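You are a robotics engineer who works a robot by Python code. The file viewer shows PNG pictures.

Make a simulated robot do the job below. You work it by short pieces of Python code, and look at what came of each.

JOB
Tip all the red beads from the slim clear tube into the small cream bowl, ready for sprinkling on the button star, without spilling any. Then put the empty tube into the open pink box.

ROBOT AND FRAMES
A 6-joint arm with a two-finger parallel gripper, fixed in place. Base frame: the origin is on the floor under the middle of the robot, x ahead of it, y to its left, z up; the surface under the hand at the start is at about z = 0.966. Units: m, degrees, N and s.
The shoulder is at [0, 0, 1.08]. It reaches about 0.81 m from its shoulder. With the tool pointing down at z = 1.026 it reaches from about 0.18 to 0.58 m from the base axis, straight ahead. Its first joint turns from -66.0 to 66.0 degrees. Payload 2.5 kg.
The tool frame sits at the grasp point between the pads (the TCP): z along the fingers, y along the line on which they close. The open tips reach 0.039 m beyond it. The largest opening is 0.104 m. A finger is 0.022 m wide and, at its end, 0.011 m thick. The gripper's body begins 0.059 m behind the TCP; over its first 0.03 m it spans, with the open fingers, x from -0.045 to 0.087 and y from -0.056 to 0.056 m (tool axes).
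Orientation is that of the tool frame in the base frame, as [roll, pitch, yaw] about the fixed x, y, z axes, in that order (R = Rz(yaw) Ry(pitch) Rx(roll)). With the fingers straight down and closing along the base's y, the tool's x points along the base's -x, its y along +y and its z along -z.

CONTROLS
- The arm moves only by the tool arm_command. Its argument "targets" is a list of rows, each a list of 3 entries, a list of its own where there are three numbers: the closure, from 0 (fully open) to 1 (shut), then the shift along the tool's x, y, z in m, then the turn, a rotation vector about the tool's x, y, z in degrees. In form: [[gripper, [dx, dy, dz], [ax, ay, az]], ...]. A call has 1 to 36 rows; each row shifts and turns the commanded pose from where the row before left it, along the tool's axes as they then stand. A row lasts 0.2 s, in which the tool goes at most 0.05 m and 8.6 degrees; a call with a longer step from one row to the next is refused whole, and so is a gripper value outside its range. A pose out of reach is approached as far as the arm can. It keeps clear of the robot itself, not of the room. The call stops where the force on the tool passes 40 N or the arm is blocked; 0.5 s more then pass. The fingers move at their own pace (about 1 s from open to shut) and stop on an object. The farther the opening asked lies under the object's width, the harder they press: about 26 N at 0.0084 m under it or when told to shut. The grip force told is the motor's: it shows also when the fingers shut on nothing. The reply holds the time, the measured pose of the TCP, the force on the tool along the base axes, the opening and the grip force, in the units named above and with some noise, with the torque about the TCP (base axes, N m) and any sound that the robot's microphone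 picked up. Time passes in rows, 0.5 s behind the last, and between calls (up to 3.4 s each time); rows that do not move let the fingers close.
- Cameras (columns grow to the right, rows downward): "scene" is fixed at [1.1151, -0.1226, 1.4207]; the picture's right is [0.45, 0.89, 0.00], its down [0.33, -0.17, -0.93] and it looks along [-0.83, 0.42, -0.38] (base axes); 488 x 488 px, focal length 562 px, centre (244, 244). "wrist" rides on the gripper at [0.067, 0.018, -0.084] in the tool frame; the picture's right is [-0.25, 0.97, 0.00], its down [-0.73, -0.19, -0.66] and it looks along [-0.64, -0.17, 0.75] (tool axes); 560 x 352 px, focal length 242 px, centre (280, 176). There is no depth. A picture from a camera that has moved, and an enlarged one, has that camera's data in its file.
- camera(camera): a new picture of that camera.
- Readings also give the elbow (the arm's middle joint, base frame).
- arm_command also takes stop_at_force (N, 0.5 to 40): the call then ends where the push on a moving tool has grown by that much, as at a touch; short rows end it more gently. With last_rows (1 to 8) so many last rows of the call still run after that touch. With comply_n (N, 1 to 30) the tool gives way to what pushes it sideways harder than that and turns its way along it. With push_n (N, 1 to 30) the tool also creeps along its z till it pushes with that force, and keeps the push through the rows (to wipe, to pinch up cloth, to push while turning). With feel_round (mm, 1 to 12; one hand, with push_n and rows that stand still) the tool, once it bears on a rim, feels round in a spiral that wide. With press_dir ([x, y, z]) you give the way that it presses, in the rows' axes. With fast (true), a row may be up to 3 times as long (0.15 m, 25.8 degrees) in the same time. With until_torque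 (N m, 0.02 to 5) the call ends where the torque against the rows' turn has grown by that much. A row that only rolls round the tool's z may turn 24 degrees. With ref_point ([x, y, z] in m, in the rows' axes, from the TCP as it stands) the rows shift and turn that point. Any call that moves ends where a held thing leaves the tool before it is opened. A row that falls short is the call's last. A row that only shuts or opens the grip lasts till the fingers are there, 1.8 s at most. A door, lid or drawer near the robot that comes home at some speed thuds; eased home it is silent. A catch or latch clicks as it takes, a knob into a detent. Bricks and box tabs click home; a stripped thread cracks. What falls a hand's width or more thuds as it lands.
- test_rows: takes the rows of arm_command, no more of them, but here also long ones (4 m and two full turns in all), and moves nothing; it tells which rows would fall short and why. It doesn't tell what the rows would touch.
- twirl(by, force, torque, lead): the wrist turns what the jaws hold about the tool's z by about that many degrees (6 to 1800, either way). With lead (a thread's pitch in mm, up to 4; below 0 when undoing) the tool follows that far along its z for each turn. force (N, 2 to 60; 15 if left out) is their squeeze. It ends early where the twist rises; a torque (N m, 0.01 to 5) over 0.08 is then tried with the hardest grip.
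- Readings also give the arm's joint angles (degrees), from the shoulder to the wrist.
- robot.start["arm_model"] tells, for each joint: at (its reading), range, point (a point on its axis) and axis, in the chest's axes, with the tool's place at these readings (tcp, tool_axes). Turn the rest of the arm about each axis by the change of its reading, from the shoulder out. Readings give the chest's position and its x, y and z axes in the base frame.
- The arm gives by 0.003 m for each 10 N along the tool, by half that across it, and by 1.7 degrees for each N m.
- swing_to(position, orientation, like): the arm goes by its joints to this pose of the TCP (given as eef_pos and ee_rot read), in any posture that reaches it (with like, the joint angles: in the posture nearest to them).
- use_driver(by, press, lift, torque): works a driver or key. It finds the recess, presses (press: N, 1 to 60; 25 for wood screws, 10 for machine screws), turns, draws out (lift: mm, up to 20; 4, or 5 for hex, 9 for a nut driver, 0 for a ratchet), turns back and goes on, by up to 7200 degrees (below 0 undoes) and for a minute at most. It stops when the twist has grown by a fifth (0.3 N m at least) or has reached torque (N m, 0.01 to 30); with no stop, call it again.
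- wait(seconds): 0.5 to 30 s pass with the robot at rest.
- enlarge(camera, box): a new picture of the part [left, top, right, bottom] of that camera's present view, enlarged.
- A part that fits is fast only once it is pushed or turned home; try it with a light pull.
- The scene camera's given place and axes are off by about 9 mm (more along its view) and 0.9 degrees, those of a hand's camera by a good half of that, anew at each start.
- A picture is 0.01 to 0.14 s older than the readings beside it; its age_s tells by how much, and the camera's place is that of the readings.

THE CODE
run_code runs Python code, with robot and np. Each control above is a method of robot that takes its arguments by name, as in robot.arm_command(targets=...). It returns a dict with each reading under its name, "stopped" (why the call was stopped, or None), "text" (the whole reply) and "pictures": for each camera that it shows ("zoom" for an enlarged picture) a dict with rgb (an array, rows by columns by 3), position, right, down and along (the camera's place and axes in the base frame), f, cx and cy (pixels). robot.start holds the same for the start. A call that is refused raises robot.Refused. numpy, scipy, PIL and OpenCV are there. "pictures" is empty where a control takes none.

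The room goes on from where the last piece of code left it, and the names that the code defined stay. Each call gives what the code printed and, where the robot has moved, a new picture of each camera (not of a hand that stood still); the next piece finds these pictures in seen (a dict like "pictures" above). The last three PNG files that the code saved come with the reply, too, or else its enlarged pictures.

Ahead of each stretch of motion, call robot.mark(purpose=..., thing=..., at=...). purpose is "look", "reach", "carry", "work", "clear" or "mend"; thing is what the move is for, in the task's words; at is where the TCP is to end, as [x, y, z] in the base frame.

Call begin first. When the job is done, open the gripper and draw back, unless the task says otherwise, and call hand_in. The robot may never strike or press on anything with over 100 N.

Request:
begin()

```text
The code runs in /workdir/runs/start0.
time_s: 0.0
eef_pos: [0.2897, 0.2072, 1.2546]
ee_rot: [179.8, 0.0, -179.9]
contact_force: [-0.1, 1.1, -0.9]
wrist_torque: [0.04, 0.01, 0.01]
opening: 0.1042
grip_force: 0.1
joint angles: [-35.5, 11.5, 0.0, 70.4, -41.7, 121.4, -6.1]
elbow: [0.0744, 0.0539, 1.3976]
chest position: [-0.0001, 0.0005, 1.0802]
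chest axes: [[1.0, 0.0004, 0.0], [-0.0004, 1.0, 0.0], [0.0, 0.0, 1.0]]
at 0 s; pictures: scene, wrist
```

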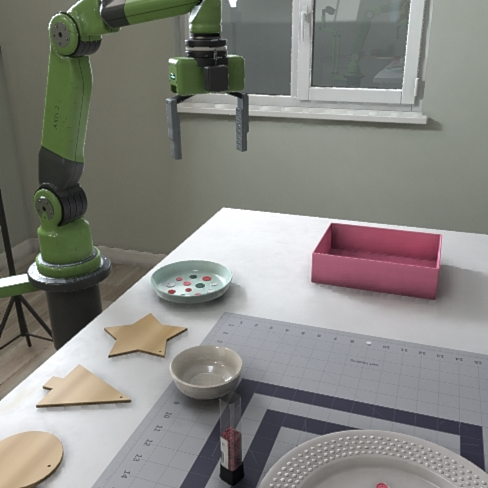

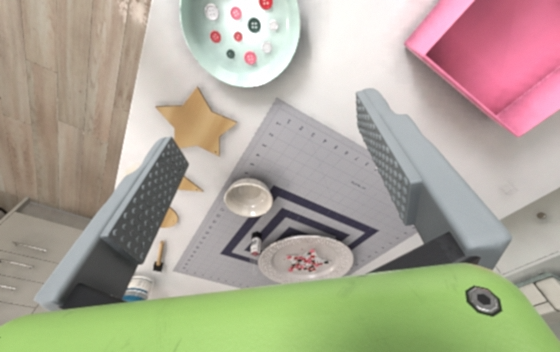

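```python
from PIL import Image
s=robot.start
for k,v in s.items():
    if k!='pictures': print(k,v)
for c,p in s['pictures'].items():
    print(c,{k:v for k,v in p.items() if k!='rgb'})
z=robot.enlarge(camera='scene',box=[150,330,310,488])
p=z['pictures']['zoom']; print({k:v for k,v in p.items() if k!='rgb'},p['rgb'].shape)
Image.fromarray(p['rgb']).save('a.png')
zs=p
z=robot.enlarge(camera='wrist',box=[200,165,380,295])
p=z['pictures']['zoom']; print({k:v for k,v in p.items() if k!='rgb'},p['rgb'].shape)
Image.fromarray(p['rgb']).save('b.png')
zw=p
z=robot.enlarge(camera='scene',box=[0,0,488,488])
p=z['pictures']['zoom']; print({k:v for k,v in p.items() if k!='rgb'},p['rgb'].shape)
Image.fromarray(p['rgb']).save('c.png')
```

```text
stopped None
text time_s: 0.0
eef_pos: [0.2897, 0.2072, 1.2546]
ee_rot: [179.8, 0.0, -179.9]
contact_force: [-0.1, 1.1, -0.9]
wrist_torque: [0.04, 0.01, 0.01]
opening: 0.1042
grip_force: 0.1
joint angles: [-35.5, 11.5, 0.0, 70.4, -41.7, 121.4, -6.1]
elbow: [0.0744, 0.0539, 1.3976]
chest position: [-0.0001, 0.0005, 1.0802]
chest axes: [[1.0, 0.0004, 0.0], [-0.0004, 1.0, 0.0], [0.0, 0.0, 1.0]]
time_s 0.0
eef_pos [0.2897, 0.2072, 1.2546]
ee_rot [179.8, 0.0, -179.9]
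contact_force [-0.1, 1.1, -0.9]
wrist_torque [0.04, 0.01, 0.01]
opening 0.1042
grip_force 0.1
joint angles [-35.5, 11.5, 0.0, 70.4, -41.7, 121.4, -6.1]
elbow [0.0744, 0.0539, 1.3976]
chest position [-0.0001, 0.0005, 1.0802]
chest axes [[1.0, 0.0004, 0.0], [-0.0004, 1.0, 0.0], [0.0, 0.0, 1.0]]
arm_model {'at': [-35.55, 11.46, 0.0, 70.38, -41.67, 121.45, -6.14], 'range': [[-64.0, 64.0], [-84.0, 118.0], [0.0, 0.0], [2.0, 147.0], [-164.0, 164.0], [-164.0, 164.0], [-172.0, 172.0]], 'point': [[0.0, 0.0, -0.115], [0.0, 0.0, 0.0], [0.016, 0.0114, 0.097], [0.0752, 0.0537, 0.318], [0.1416, 0.1012, 0.3573], [0.2895, 0.2068, 0.3834], [0.2895, 0.2069, 0.3194]], 'axis': [[0.0, 0.0, -1.0], [-0.5814, 0.8136, 0.0], [0.0, 0.0, 0.0], [-0.5814, 0.8136, 0.0], [0.8054, 0.5755, 0.1419], [0.0933, 0.8616, -0.4989], [0.0001, 0.0014, -1.0]], 'slides': [False, False, False, False, False, False, False], 'tcp': [0.2895, 0.2071, 0.1749], 'tool_axes': [[-1.0, 0.0007, -0.0001], [0.0007, 1.0, 0.0014], [0.0001, 0.0014, -1.0]]}
scene {'position': array([ 1.1151, -0.1226,  1.4207]), 'right': array([0.4504, 0.8928, 0.    ]), 'down': array([ 0.3348, -0.1689, -0.927 ]), 'along': array([-0.8277,  0.4175, -0.375 ]), 'f': 562.5, 'cx': 244.0, 'cy': 244.0, 'age_s': 0.084}
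wrist {'position': array([0.2212, 0.2236, 1.338 ]), 'right': array([2.523e-01, 9.676e-01, 6.000e-04]), 'down': array([ 0.7291, -0.1905,  0.6573]), 'along': array([ 0.6362, -0.1654, -0.7536]), 'f': 242.2, 'cx': 280.0, 'cy': 176.0, 'age_s': 0.035}
{'position': array([ 1.1151, -0.1226,  1.4207]), 'right': array([0.4504, 0.8928, 0.    ]), 'down': array([ 0.3348, -0.1689, -0.927 ]), 'along': array([-0.8277,  0.4175, -0.375 ]), 'f': 1715.7, 'cx': 286.7, 'cy': -256.2, 'age_s': 0.084} (488, 488, 3)
{'position': array([0.2212, 0.2236, 1.338 ]), 'right': array([2.523e-01, 9.676e-01, 6.000e-04]), 'down': array([ 0.7291, -0.1905,  0.6573]), 'along': array([ 0.6362, -0.1654, -0.7536]), 'f': 655.9, 'cx': 252.9, 'cy': 29.8, 'age_s': 0.035} (352, 560, 3)
{'position': array([ 1.1151, -0.1226,  1.4207]), 'right': array([0.4504, 0.8928, 0.    ]), 'down': array([ 0.3348, -0.1689, -0.927 ]), 'along': array([-0.8277,  0.4175, -0.375 ]), 'f': 562.5, 'cx': 244.0, 'cy': 244.0, 'age_s': 0.084} (488, 488, 3)
at 0 s; pictures: a.png, b.png, c.png
```

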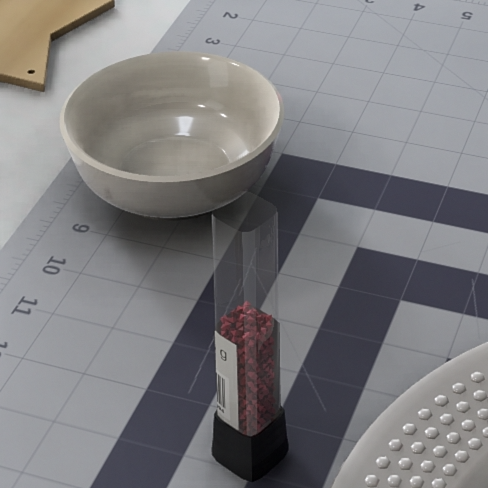

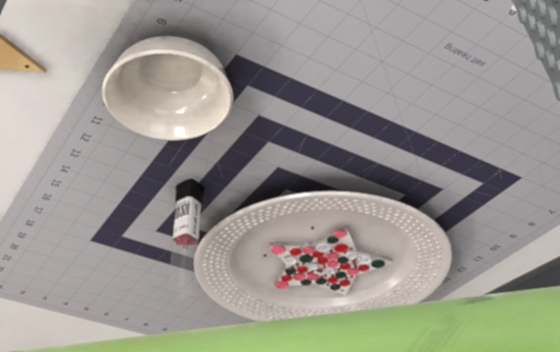

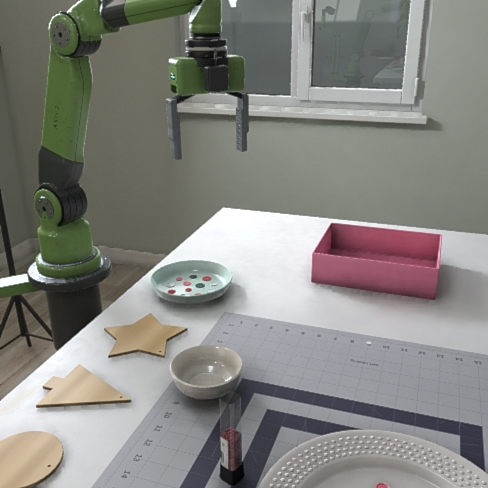

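```python
import cv2
from scipy.spatial.transform import Rotation as Rot
def zoom(cam,box,name=None,scale=2):
    p=robot.enlarge(camera=cam,box=box)['pictures']['zoom']
    if name:
        im=Image.fromarray(p['rgb']); im=im.resize((im.width*scale,im.height*scale),Image.LANCZOS); im.save(name)
    return p
def ray(p,u,v):
    d=np.array(p['along'])+np.array(p['right'])*(u-p['cx'])/p['f']+np.array(p['down'])*(v-p['cy'])/p['f']
    return np.array(p['position']),d/np.linalg.norm(d)
def onz(p,u,v,z):
    o,d=ray(p,u,v); return o+d*(z-o[2])/d[2]
def proj(p,X):
    X=np.array(X)-np.array(p['position'])
    a=X@np.array(p['along'])
    return np.stack([p['cx']+p['f']*(X@np.array(p['right']))/a,p['cy']+p['f']*(X@np.array(p['down']))/a],-1)
def tri(*rs):
    A=np.zeros((3,3));b=np.zeros(3)
    for o,d in rs:
        M=np.eye(3)-np.outer(d,d);A+=M;b+=M@o
    X=np.linalg.solve(A,b)
    return X,[float(np.linalg.norm(np.cross(X-o,d))) for o,d in rs]
z1=zoom('scene',[182,388,282,488],'a.png')
z2=zoom('wrist',[215,222,305,279],'b.png')
z3=zoom('scene',[160,325,250,415],'c.png')
for p in (z1,z2,z3): print(p['f'],p['cx'],p['cy'])
```

```text
2745.2 302.6 -702.7
1496.0 403.5 -284.1
3050.2 455.5 -439.2
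at 0 s; pictures: a.png, b.png, c.png
```

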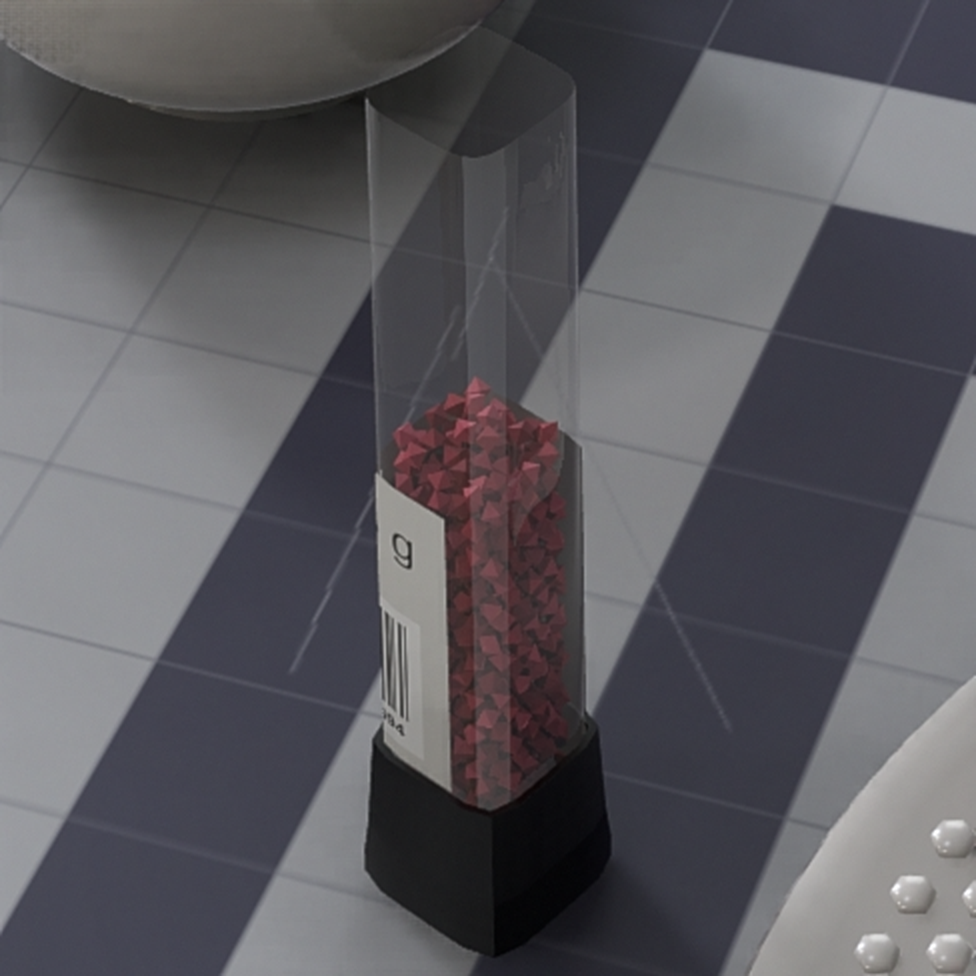

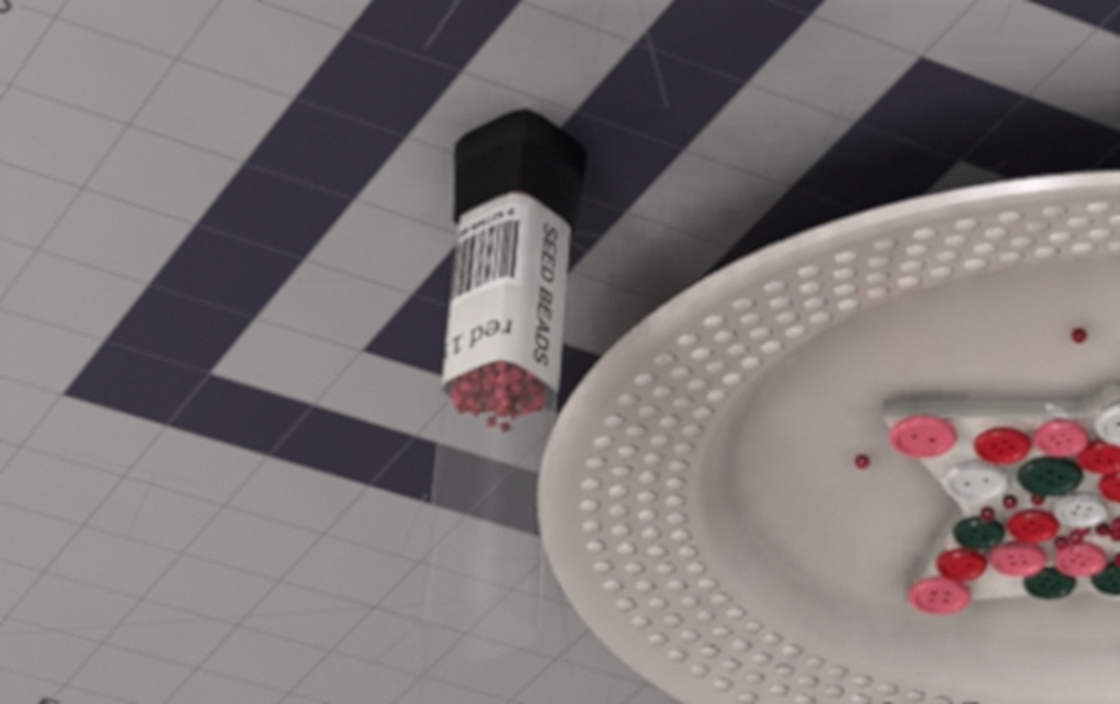

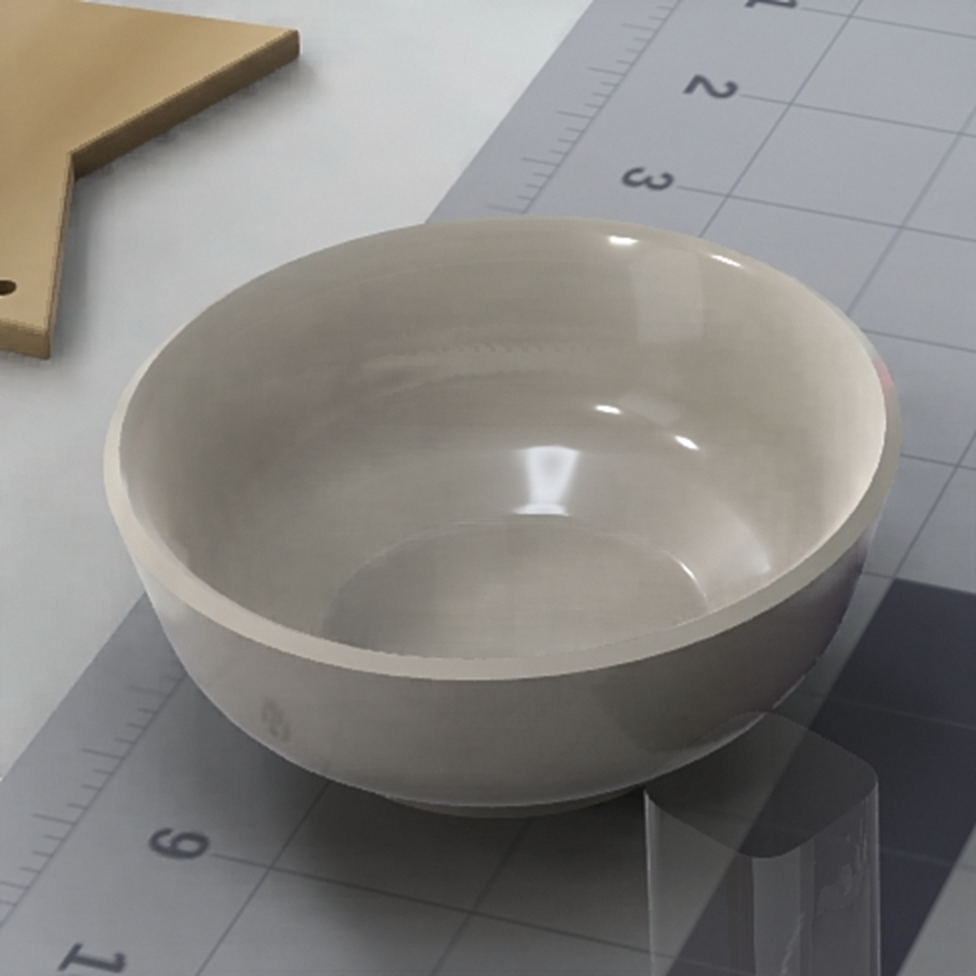

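```python
np.set_printoptions(precision=4,suppress=True)
zt=0.968
for n,(u,v) in dict(l=(366,868),n=(495,956),r=(611,852)).items(): print('scene foot',n,onz(z1,u/2,v/2,zt))
for n,(u,v) in dict(n=(526,110),l=(455,148),r=(587,148)).items(): print('wrist foot',n,onz(z2,u/2,v/2,zt))
S=robot.start['pictures']['scene'];W=robot.start['pictures']['wrist']
print('mat corner',tri(ray(S,226,313),ray(W,276,98)),onz(S,226,313,zt),onz(W,276,98,zt))
print('band1 inner corner',tri(ray(z1,709/2,50/2),ray(zw,240,88)),onz(z1,709/2,50/2,zt))
print('band2 outer corner',tri(ray(z1,835/2,205/2),ray(zw,259,115)),onz(z1,835/2,205/2,zt),onz(zw,259,115,zt))
z4=zoom('wrist',[215,165,305,222],'a.png')
z5=zoom('scene',[300,190,455,345],'b.png')
z6=zoom('wrist',[340,0,560,140],'c.png')
```

```text
scene foot l [0.6923 0.0615 0.968 ]
scene foot n [0.7098 0.0687 0.968 ]
scene foot r [0.7023 0.0863 0.968 ]
wrist foot n [0.6971 0.0404 0.968 ]
wrist foot l [0.7058 0.0221 0.968 ]
wrist foot r [0.7127 0.0485 0.968 ]
mat corner (array([0.3784, 0.1955, 0.9748]), [0.018698994091213405, 0.018698994091213398]) [0.3731 0.2185 0.968 ] [0.3735 0.1776 0.968 ]
band1 inner corner (array([0.5904, 0.1361, 0.9787]), [0.01885812118621106, 0.018858121186211045]) [0.5824 0.1615 0.968 ]
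band2 outer corner (array([0.6253, 0.1393, 0.9776]), [0.015481440744940922, 0.015481440744940896]) [0.6178 0.161  0.968 ] [0.6272 0.1233 0.968 ]
at 0 s; pictures: a.png, b.png, c.png
```

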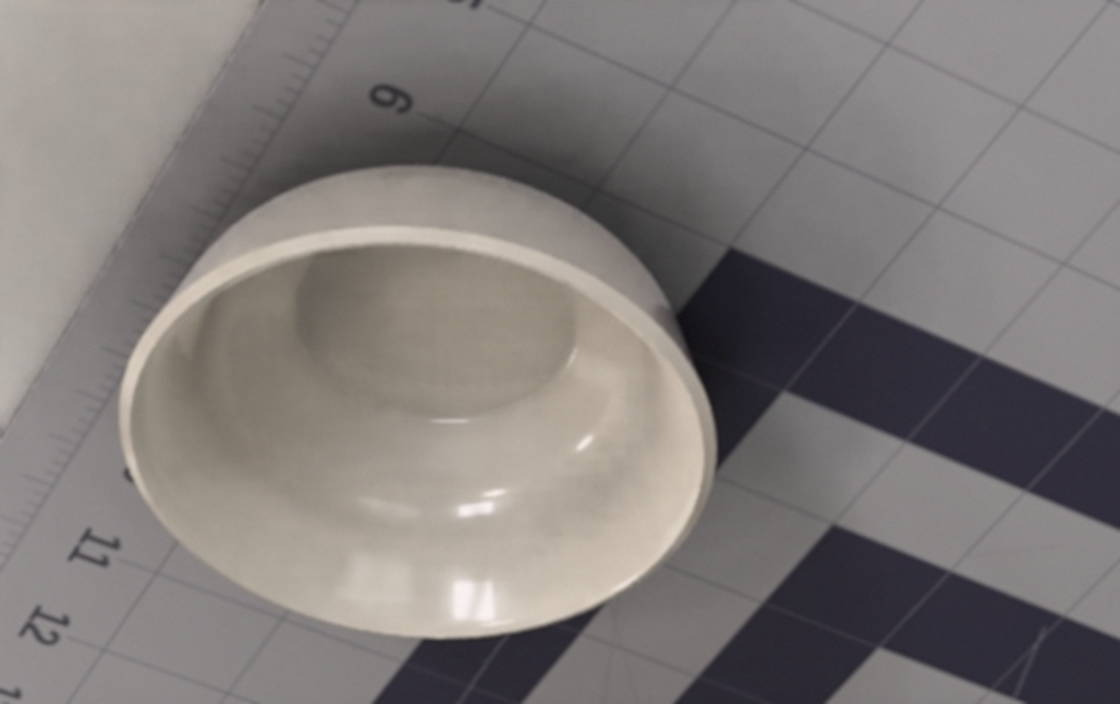

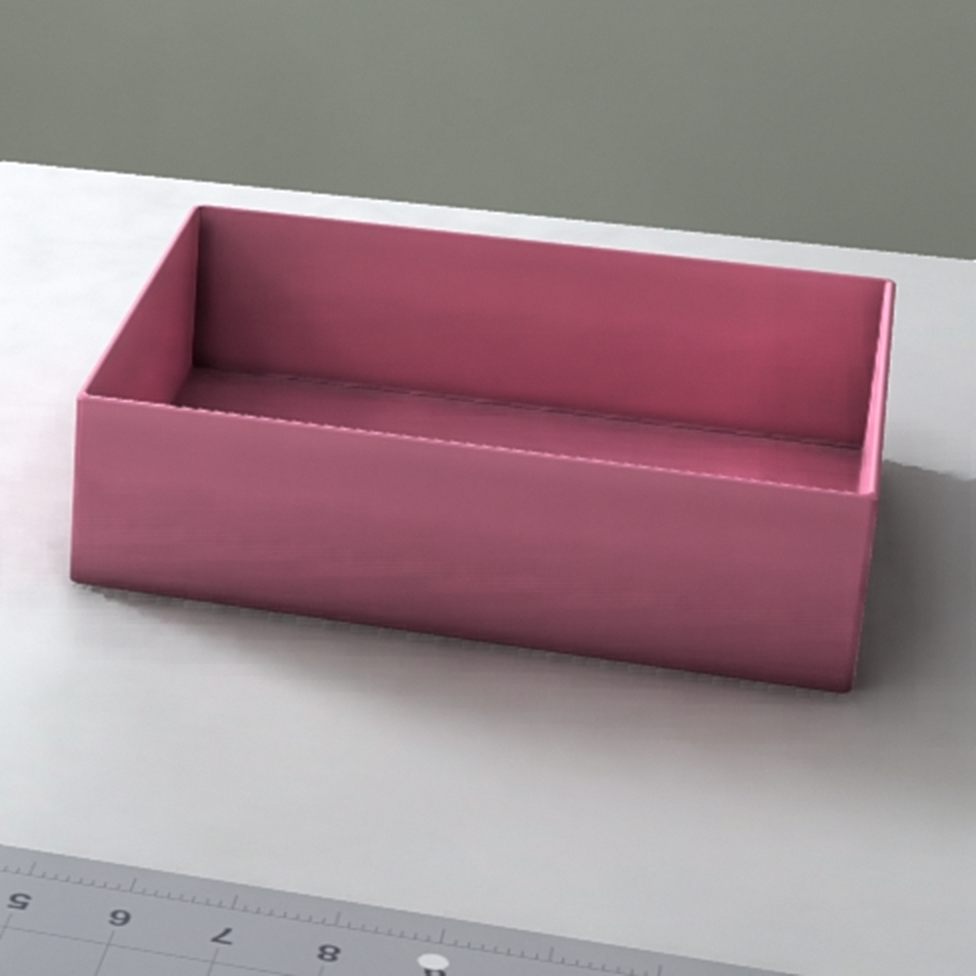

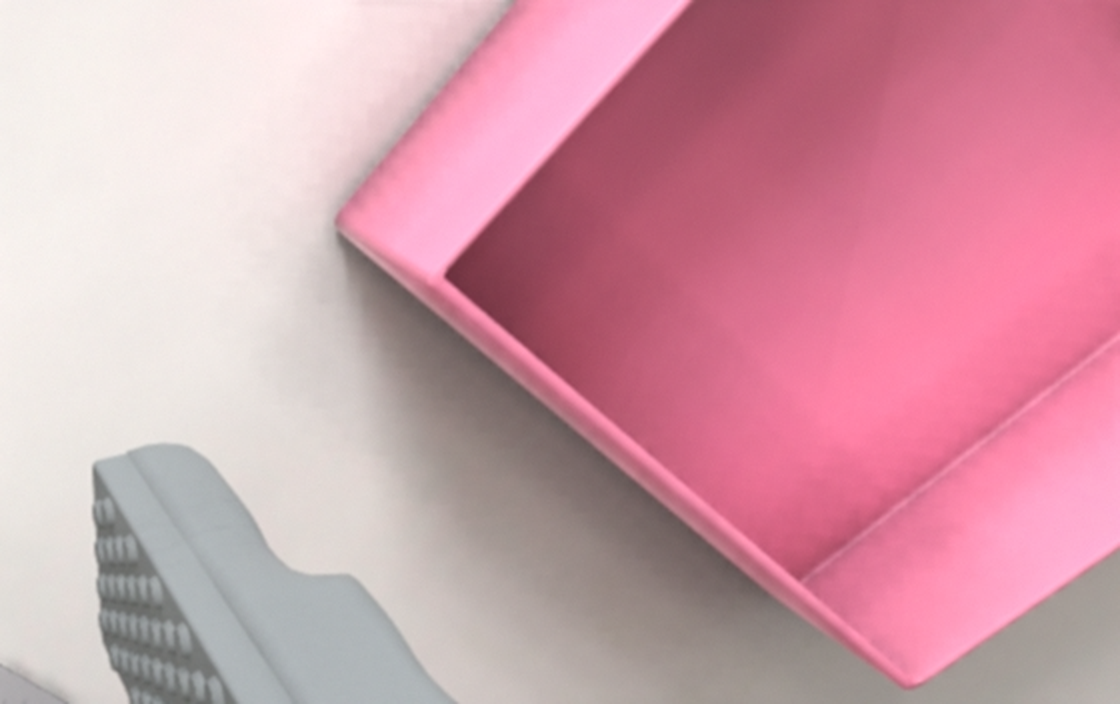

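```python
def Rof(r): return Rot.from_euler('xyz',r['ee_rot'],degrees=True).as_matrix()
P0=np.array(robot.start['eef_pos']);R0=Rof(robot.start)
def overlay(p,pts,name,scale=2,lines=None,col=(255,0,0)):
    im=np.array(Image.fromarray(p['rgb']).resize((p['rgb'].shape[1]*scale,p['rgb'].shape[0]*scale),Image.LANCZOS))
    for X in pts:
        u,v=proj(p,X)*scale
        if abs(u)<1e4 and abs(v)<1e4: cv2.circle(im,(int(round(u)),int(round(v))),3,col,-1)
    for L in (lines or []):
        q=(proj(p,np.array(L))*scale).round().astype(np.int32)
        cv2.polylines(im,[q],False,(0,255,0),1,cv2.LINE_AA)
    Image.fromarray(im).save(name)
tips=[P0+R0@np.array([x,sy*y,0.039]) for x in(-.011,.011) for y in (.052,.063) for sy in(-1,1)]
z7=zoom('scene',[155,70,260,175])
overlay(z7,tips+[P0],'a.png')
overlay(W,tips+[P0],'b.png')
am=robot.start['arm_model']
overlay(S,[np.array(q)+[0,0,1.08] for q in am['point']]+tips,'c.png')
```

```text
at 0 s; pictures: a.png, b.png, c.png
```

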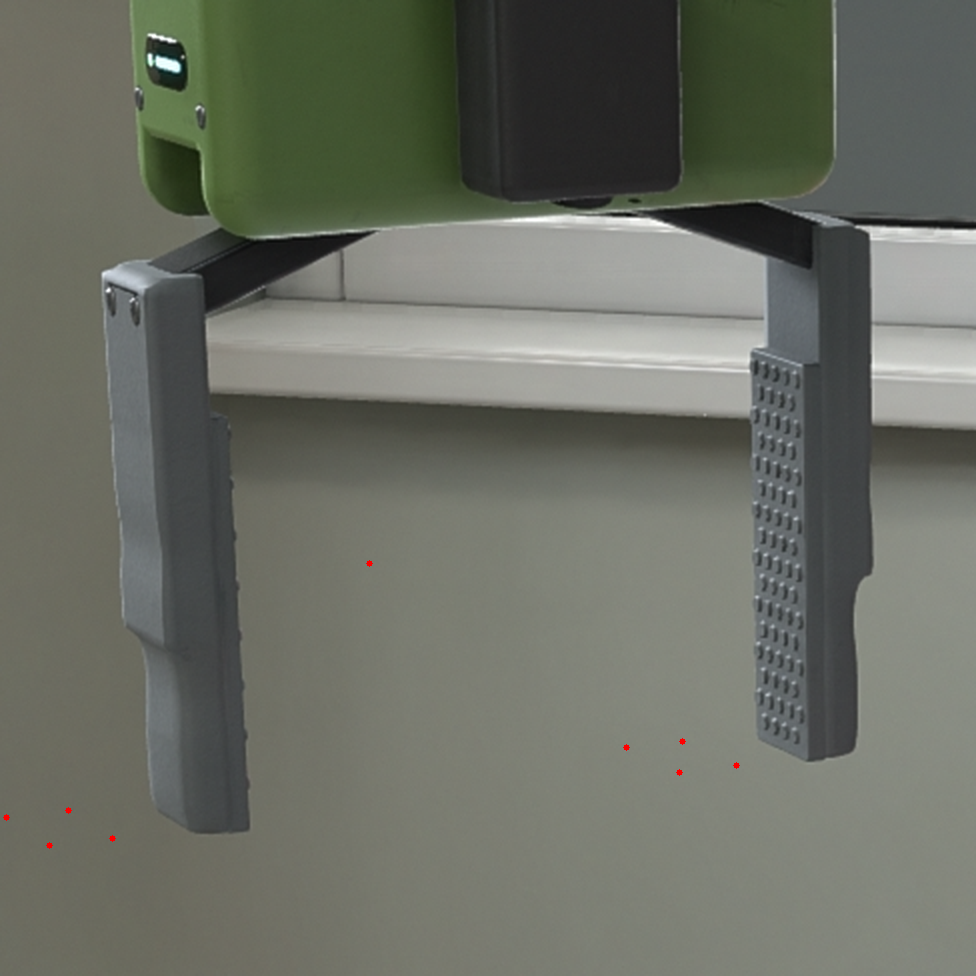

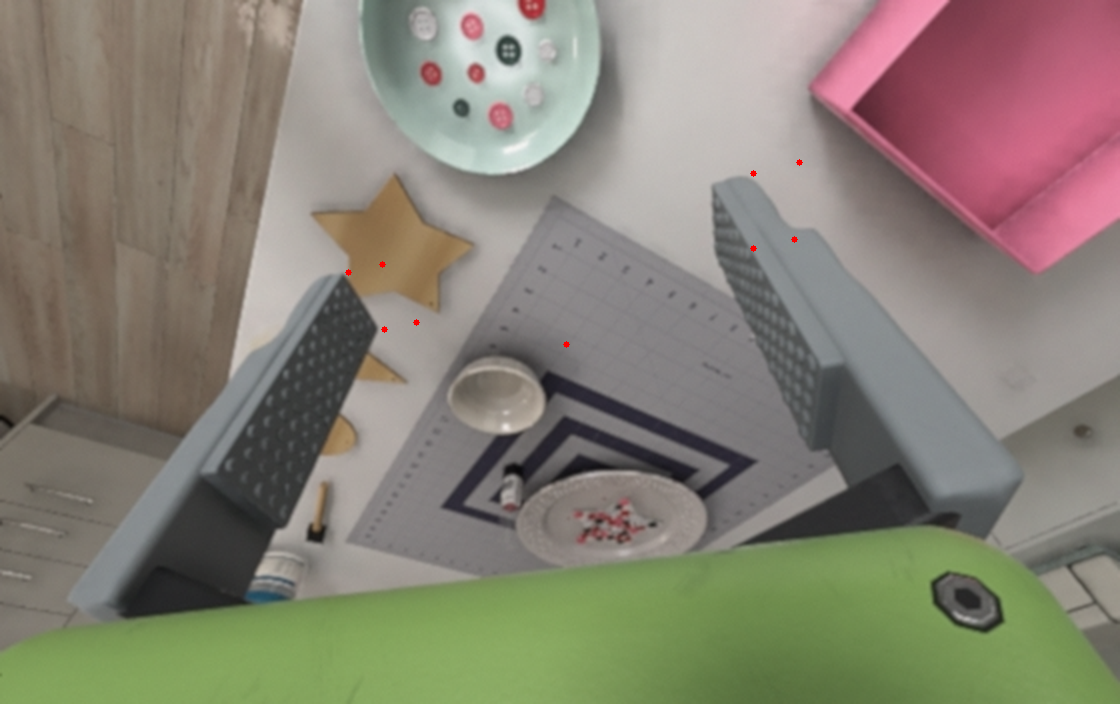

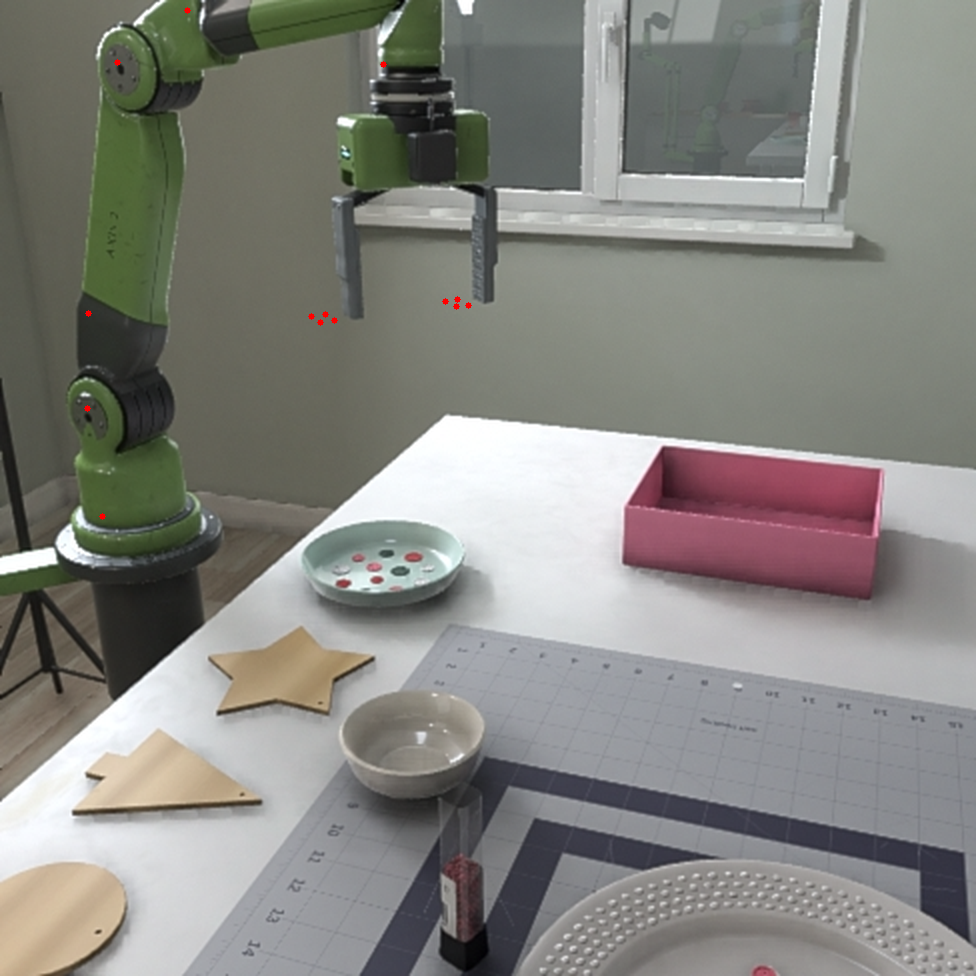

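```python
def mosaic(cam,n=4):
    base=robot.camera(camera=cam)
    p=dict(base['pictures'][cam]); H,Wd=p['rgb'].shape[:2]
    out=np.zeros((H*n,Wd*n,3),np.uint8)
    for i in range(n):
        for j in range(n):
            q=robot.enlarge(camera=cam,box=[j*Wd/n,i*H/n,(j+1)*Wd/n,(i+1)*H/n])['pictures']['zoom']
            out[i*H:(i+1)*H,j*Wd:(j+1)*Wd]=q['rgb']
            if (i,j) in((0,0),(n-1,n-1)): print(q['f'],q['cx']+j*Wd,q['cy']+i*H)
    p['rgb']=out;p['f']=q['f'];p['cx']*=n;p['cy']*=n
    return p
MS=mosaic('scene');MW=mosaic('wrist')
Image.fromarray(MS['rgb']).save('ms.png');Image.fromarray(MW['rgb']).save('mw.png')
```

```text
2250.1 976.0 976.0
2250.1 976.0 976.0
969.0 1120.0 704.0
969.0 1120.0 704.0
at 0 s; pictures: ms.png
```

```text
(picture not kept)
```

View /workdir/runs/start0/mw.png

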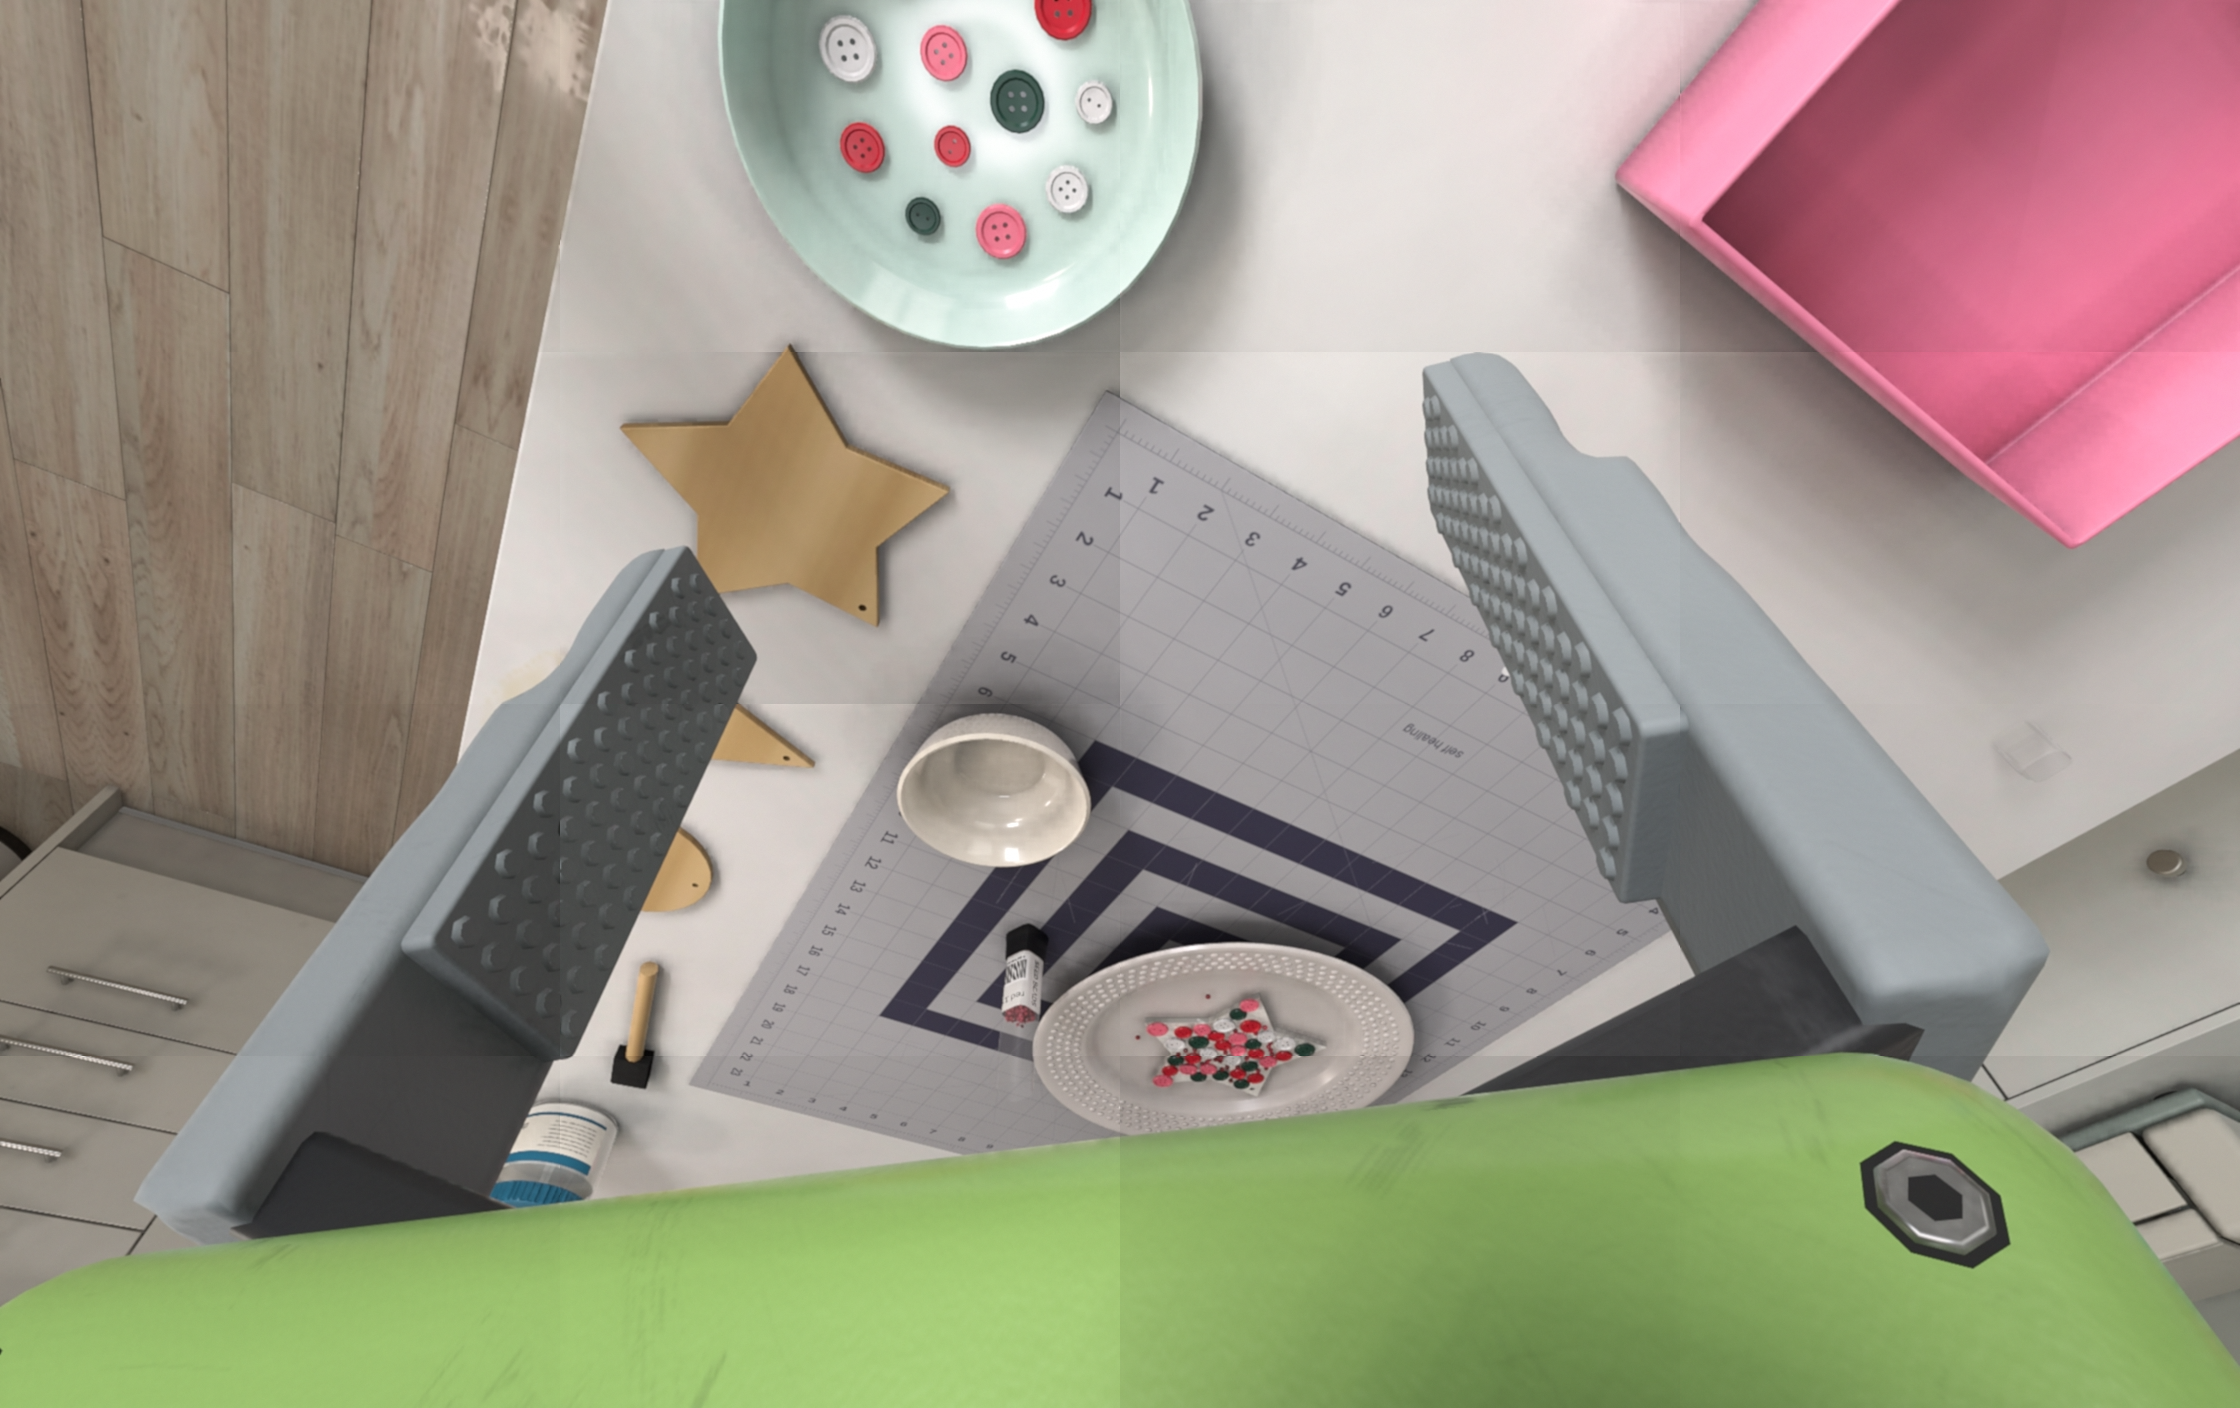

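```python
from scipy.optimize import least_squares
k=1952/1932
def subpix(p,uv,w=7):
    g=cv2.cvtColor(p['rgb'],cv2.COLOR_RGB2GRAY).astype(np.float32)
    c=np.array([[np.array(uv)-0.5]],np.float32)
    cv2.cornerSubPix(g,c,(w,w),(-1,-1),(3,50,0.01)); r=c[0,0]+0.5
    return r if np.linalg.norm(r-uv)<3 else np.array(uv,float)
gw={(6,3):(1095,740),(7,4):(1114,785),(8,5):(1128,829),(9,6):(1143,869),(10,7):(1156,907),(6,15):(1518,922),(7,14):(1467,932),(8,13):(1401,939),(9,12):(1341,947),(18,3):(879,1015),(17,4):(926,1009),(16,5):(977,1001),(2,2):(1173,568),(4,2):(1114,654)}
gs={(7,4):(1007,1556),(8,5):(1058,1619),(9,6):(1114,1689),(6,15):(1908,1688),(7,14):(1821,1724),(9,1):(733,1604),(2,1):(922,1324),(3,1):(899,1359)}
gs={a:np.array(b)*k for a,b in gs.items()}
def refine_grid(p,g,ok=None,it=2,amax=23,bmax=17):
    A=np.array(list(g.keys()),float);B=np.array(list(g.values()),float)
    H,_=cv2.findHomography(A,B)
    gray=cv2.cvtColor(p['rgb'],cv2.COLOR_RGB2GRAY).astype(np.float32)
    N=60
    for _ in range(it):
        M=np.array([[1,0,-.5],[0,1,-.5],[0,0,1]])@H@np.diag([1/N,1/N,1])
        im=cv2.warpPerspective(gray,M,(24*N,18*N),flags=cv2.WARP_INVERSE_MAP|cv2.INTER_LINEAR)
        out={}
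        for a in range(1,amax+1):
            for b in range(1,bmax+1):
                pt=im[b*N-18:b*N+19,a*N-18:a*N+19]
                if pt.min()<=0: continue
                res=[];
                for ax in(0,1):
                    pr=np.median(pt,axis=ax); x=np.arange(-18,19)
                    m=np.abs(x)>9
                    pr=np.polyval(np.polyfit(x[m],pr[m],1),x)-pr
                    i=pr.argmax()
                    if abs(x[i])>8 or pr[i]<3 or pr[m].std()>pr[i]/6: break
                    ww=np.clip(pr[i-4:i+5]-pr[i]*.3,0,None); res.append((ww*x[i-4:i+5]).sum()/ww.sum())
                if len(res)==2:
                    q=H@np.array([a+res[0]/N,b+res[1]/N,1]); out[(a,b)]=q[:2]/q[2]
        A=np.array(list(out.keys()),float);B=np.array(list(out.values()),float)
        H,inl=cv2.findHomography(A,B,cv2.RANSAC,1.5)
        e=np.linalg.norm(cv2.perspectiveTransform(A[None],H)[0]-B,axis=1)
        print(len(out),inl.sum(),np.median(e),e.max())
    out={a:b for (a,b),i in zip(out.items(),inl.ravel()) if i}
    return out,H,im
GW,HW,imw=refine_grid(MW,gw,it=3);GS,HS,ims=refine_grid(MS,gs,it=3)
Image.fromarray(imw.astype(np.uint8)).save('a.png');Image.fromarray(ims.astype(np.uint8)).save('b.png')
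```

```text
43 43 0.2069338612091571 0.44819430936948323
134 133 0.17900198113590748 4.4390643200846105
135 135 0.1758848407168286 1.3107656333975577
81 81 0.25939721806492705 1.411799845184352
81 80 0.3060702042012162 1.7838621362326847
80 80 0.32339888566508934 0.9397251212855745
at 0 s; pictures: a.png, b.png
```

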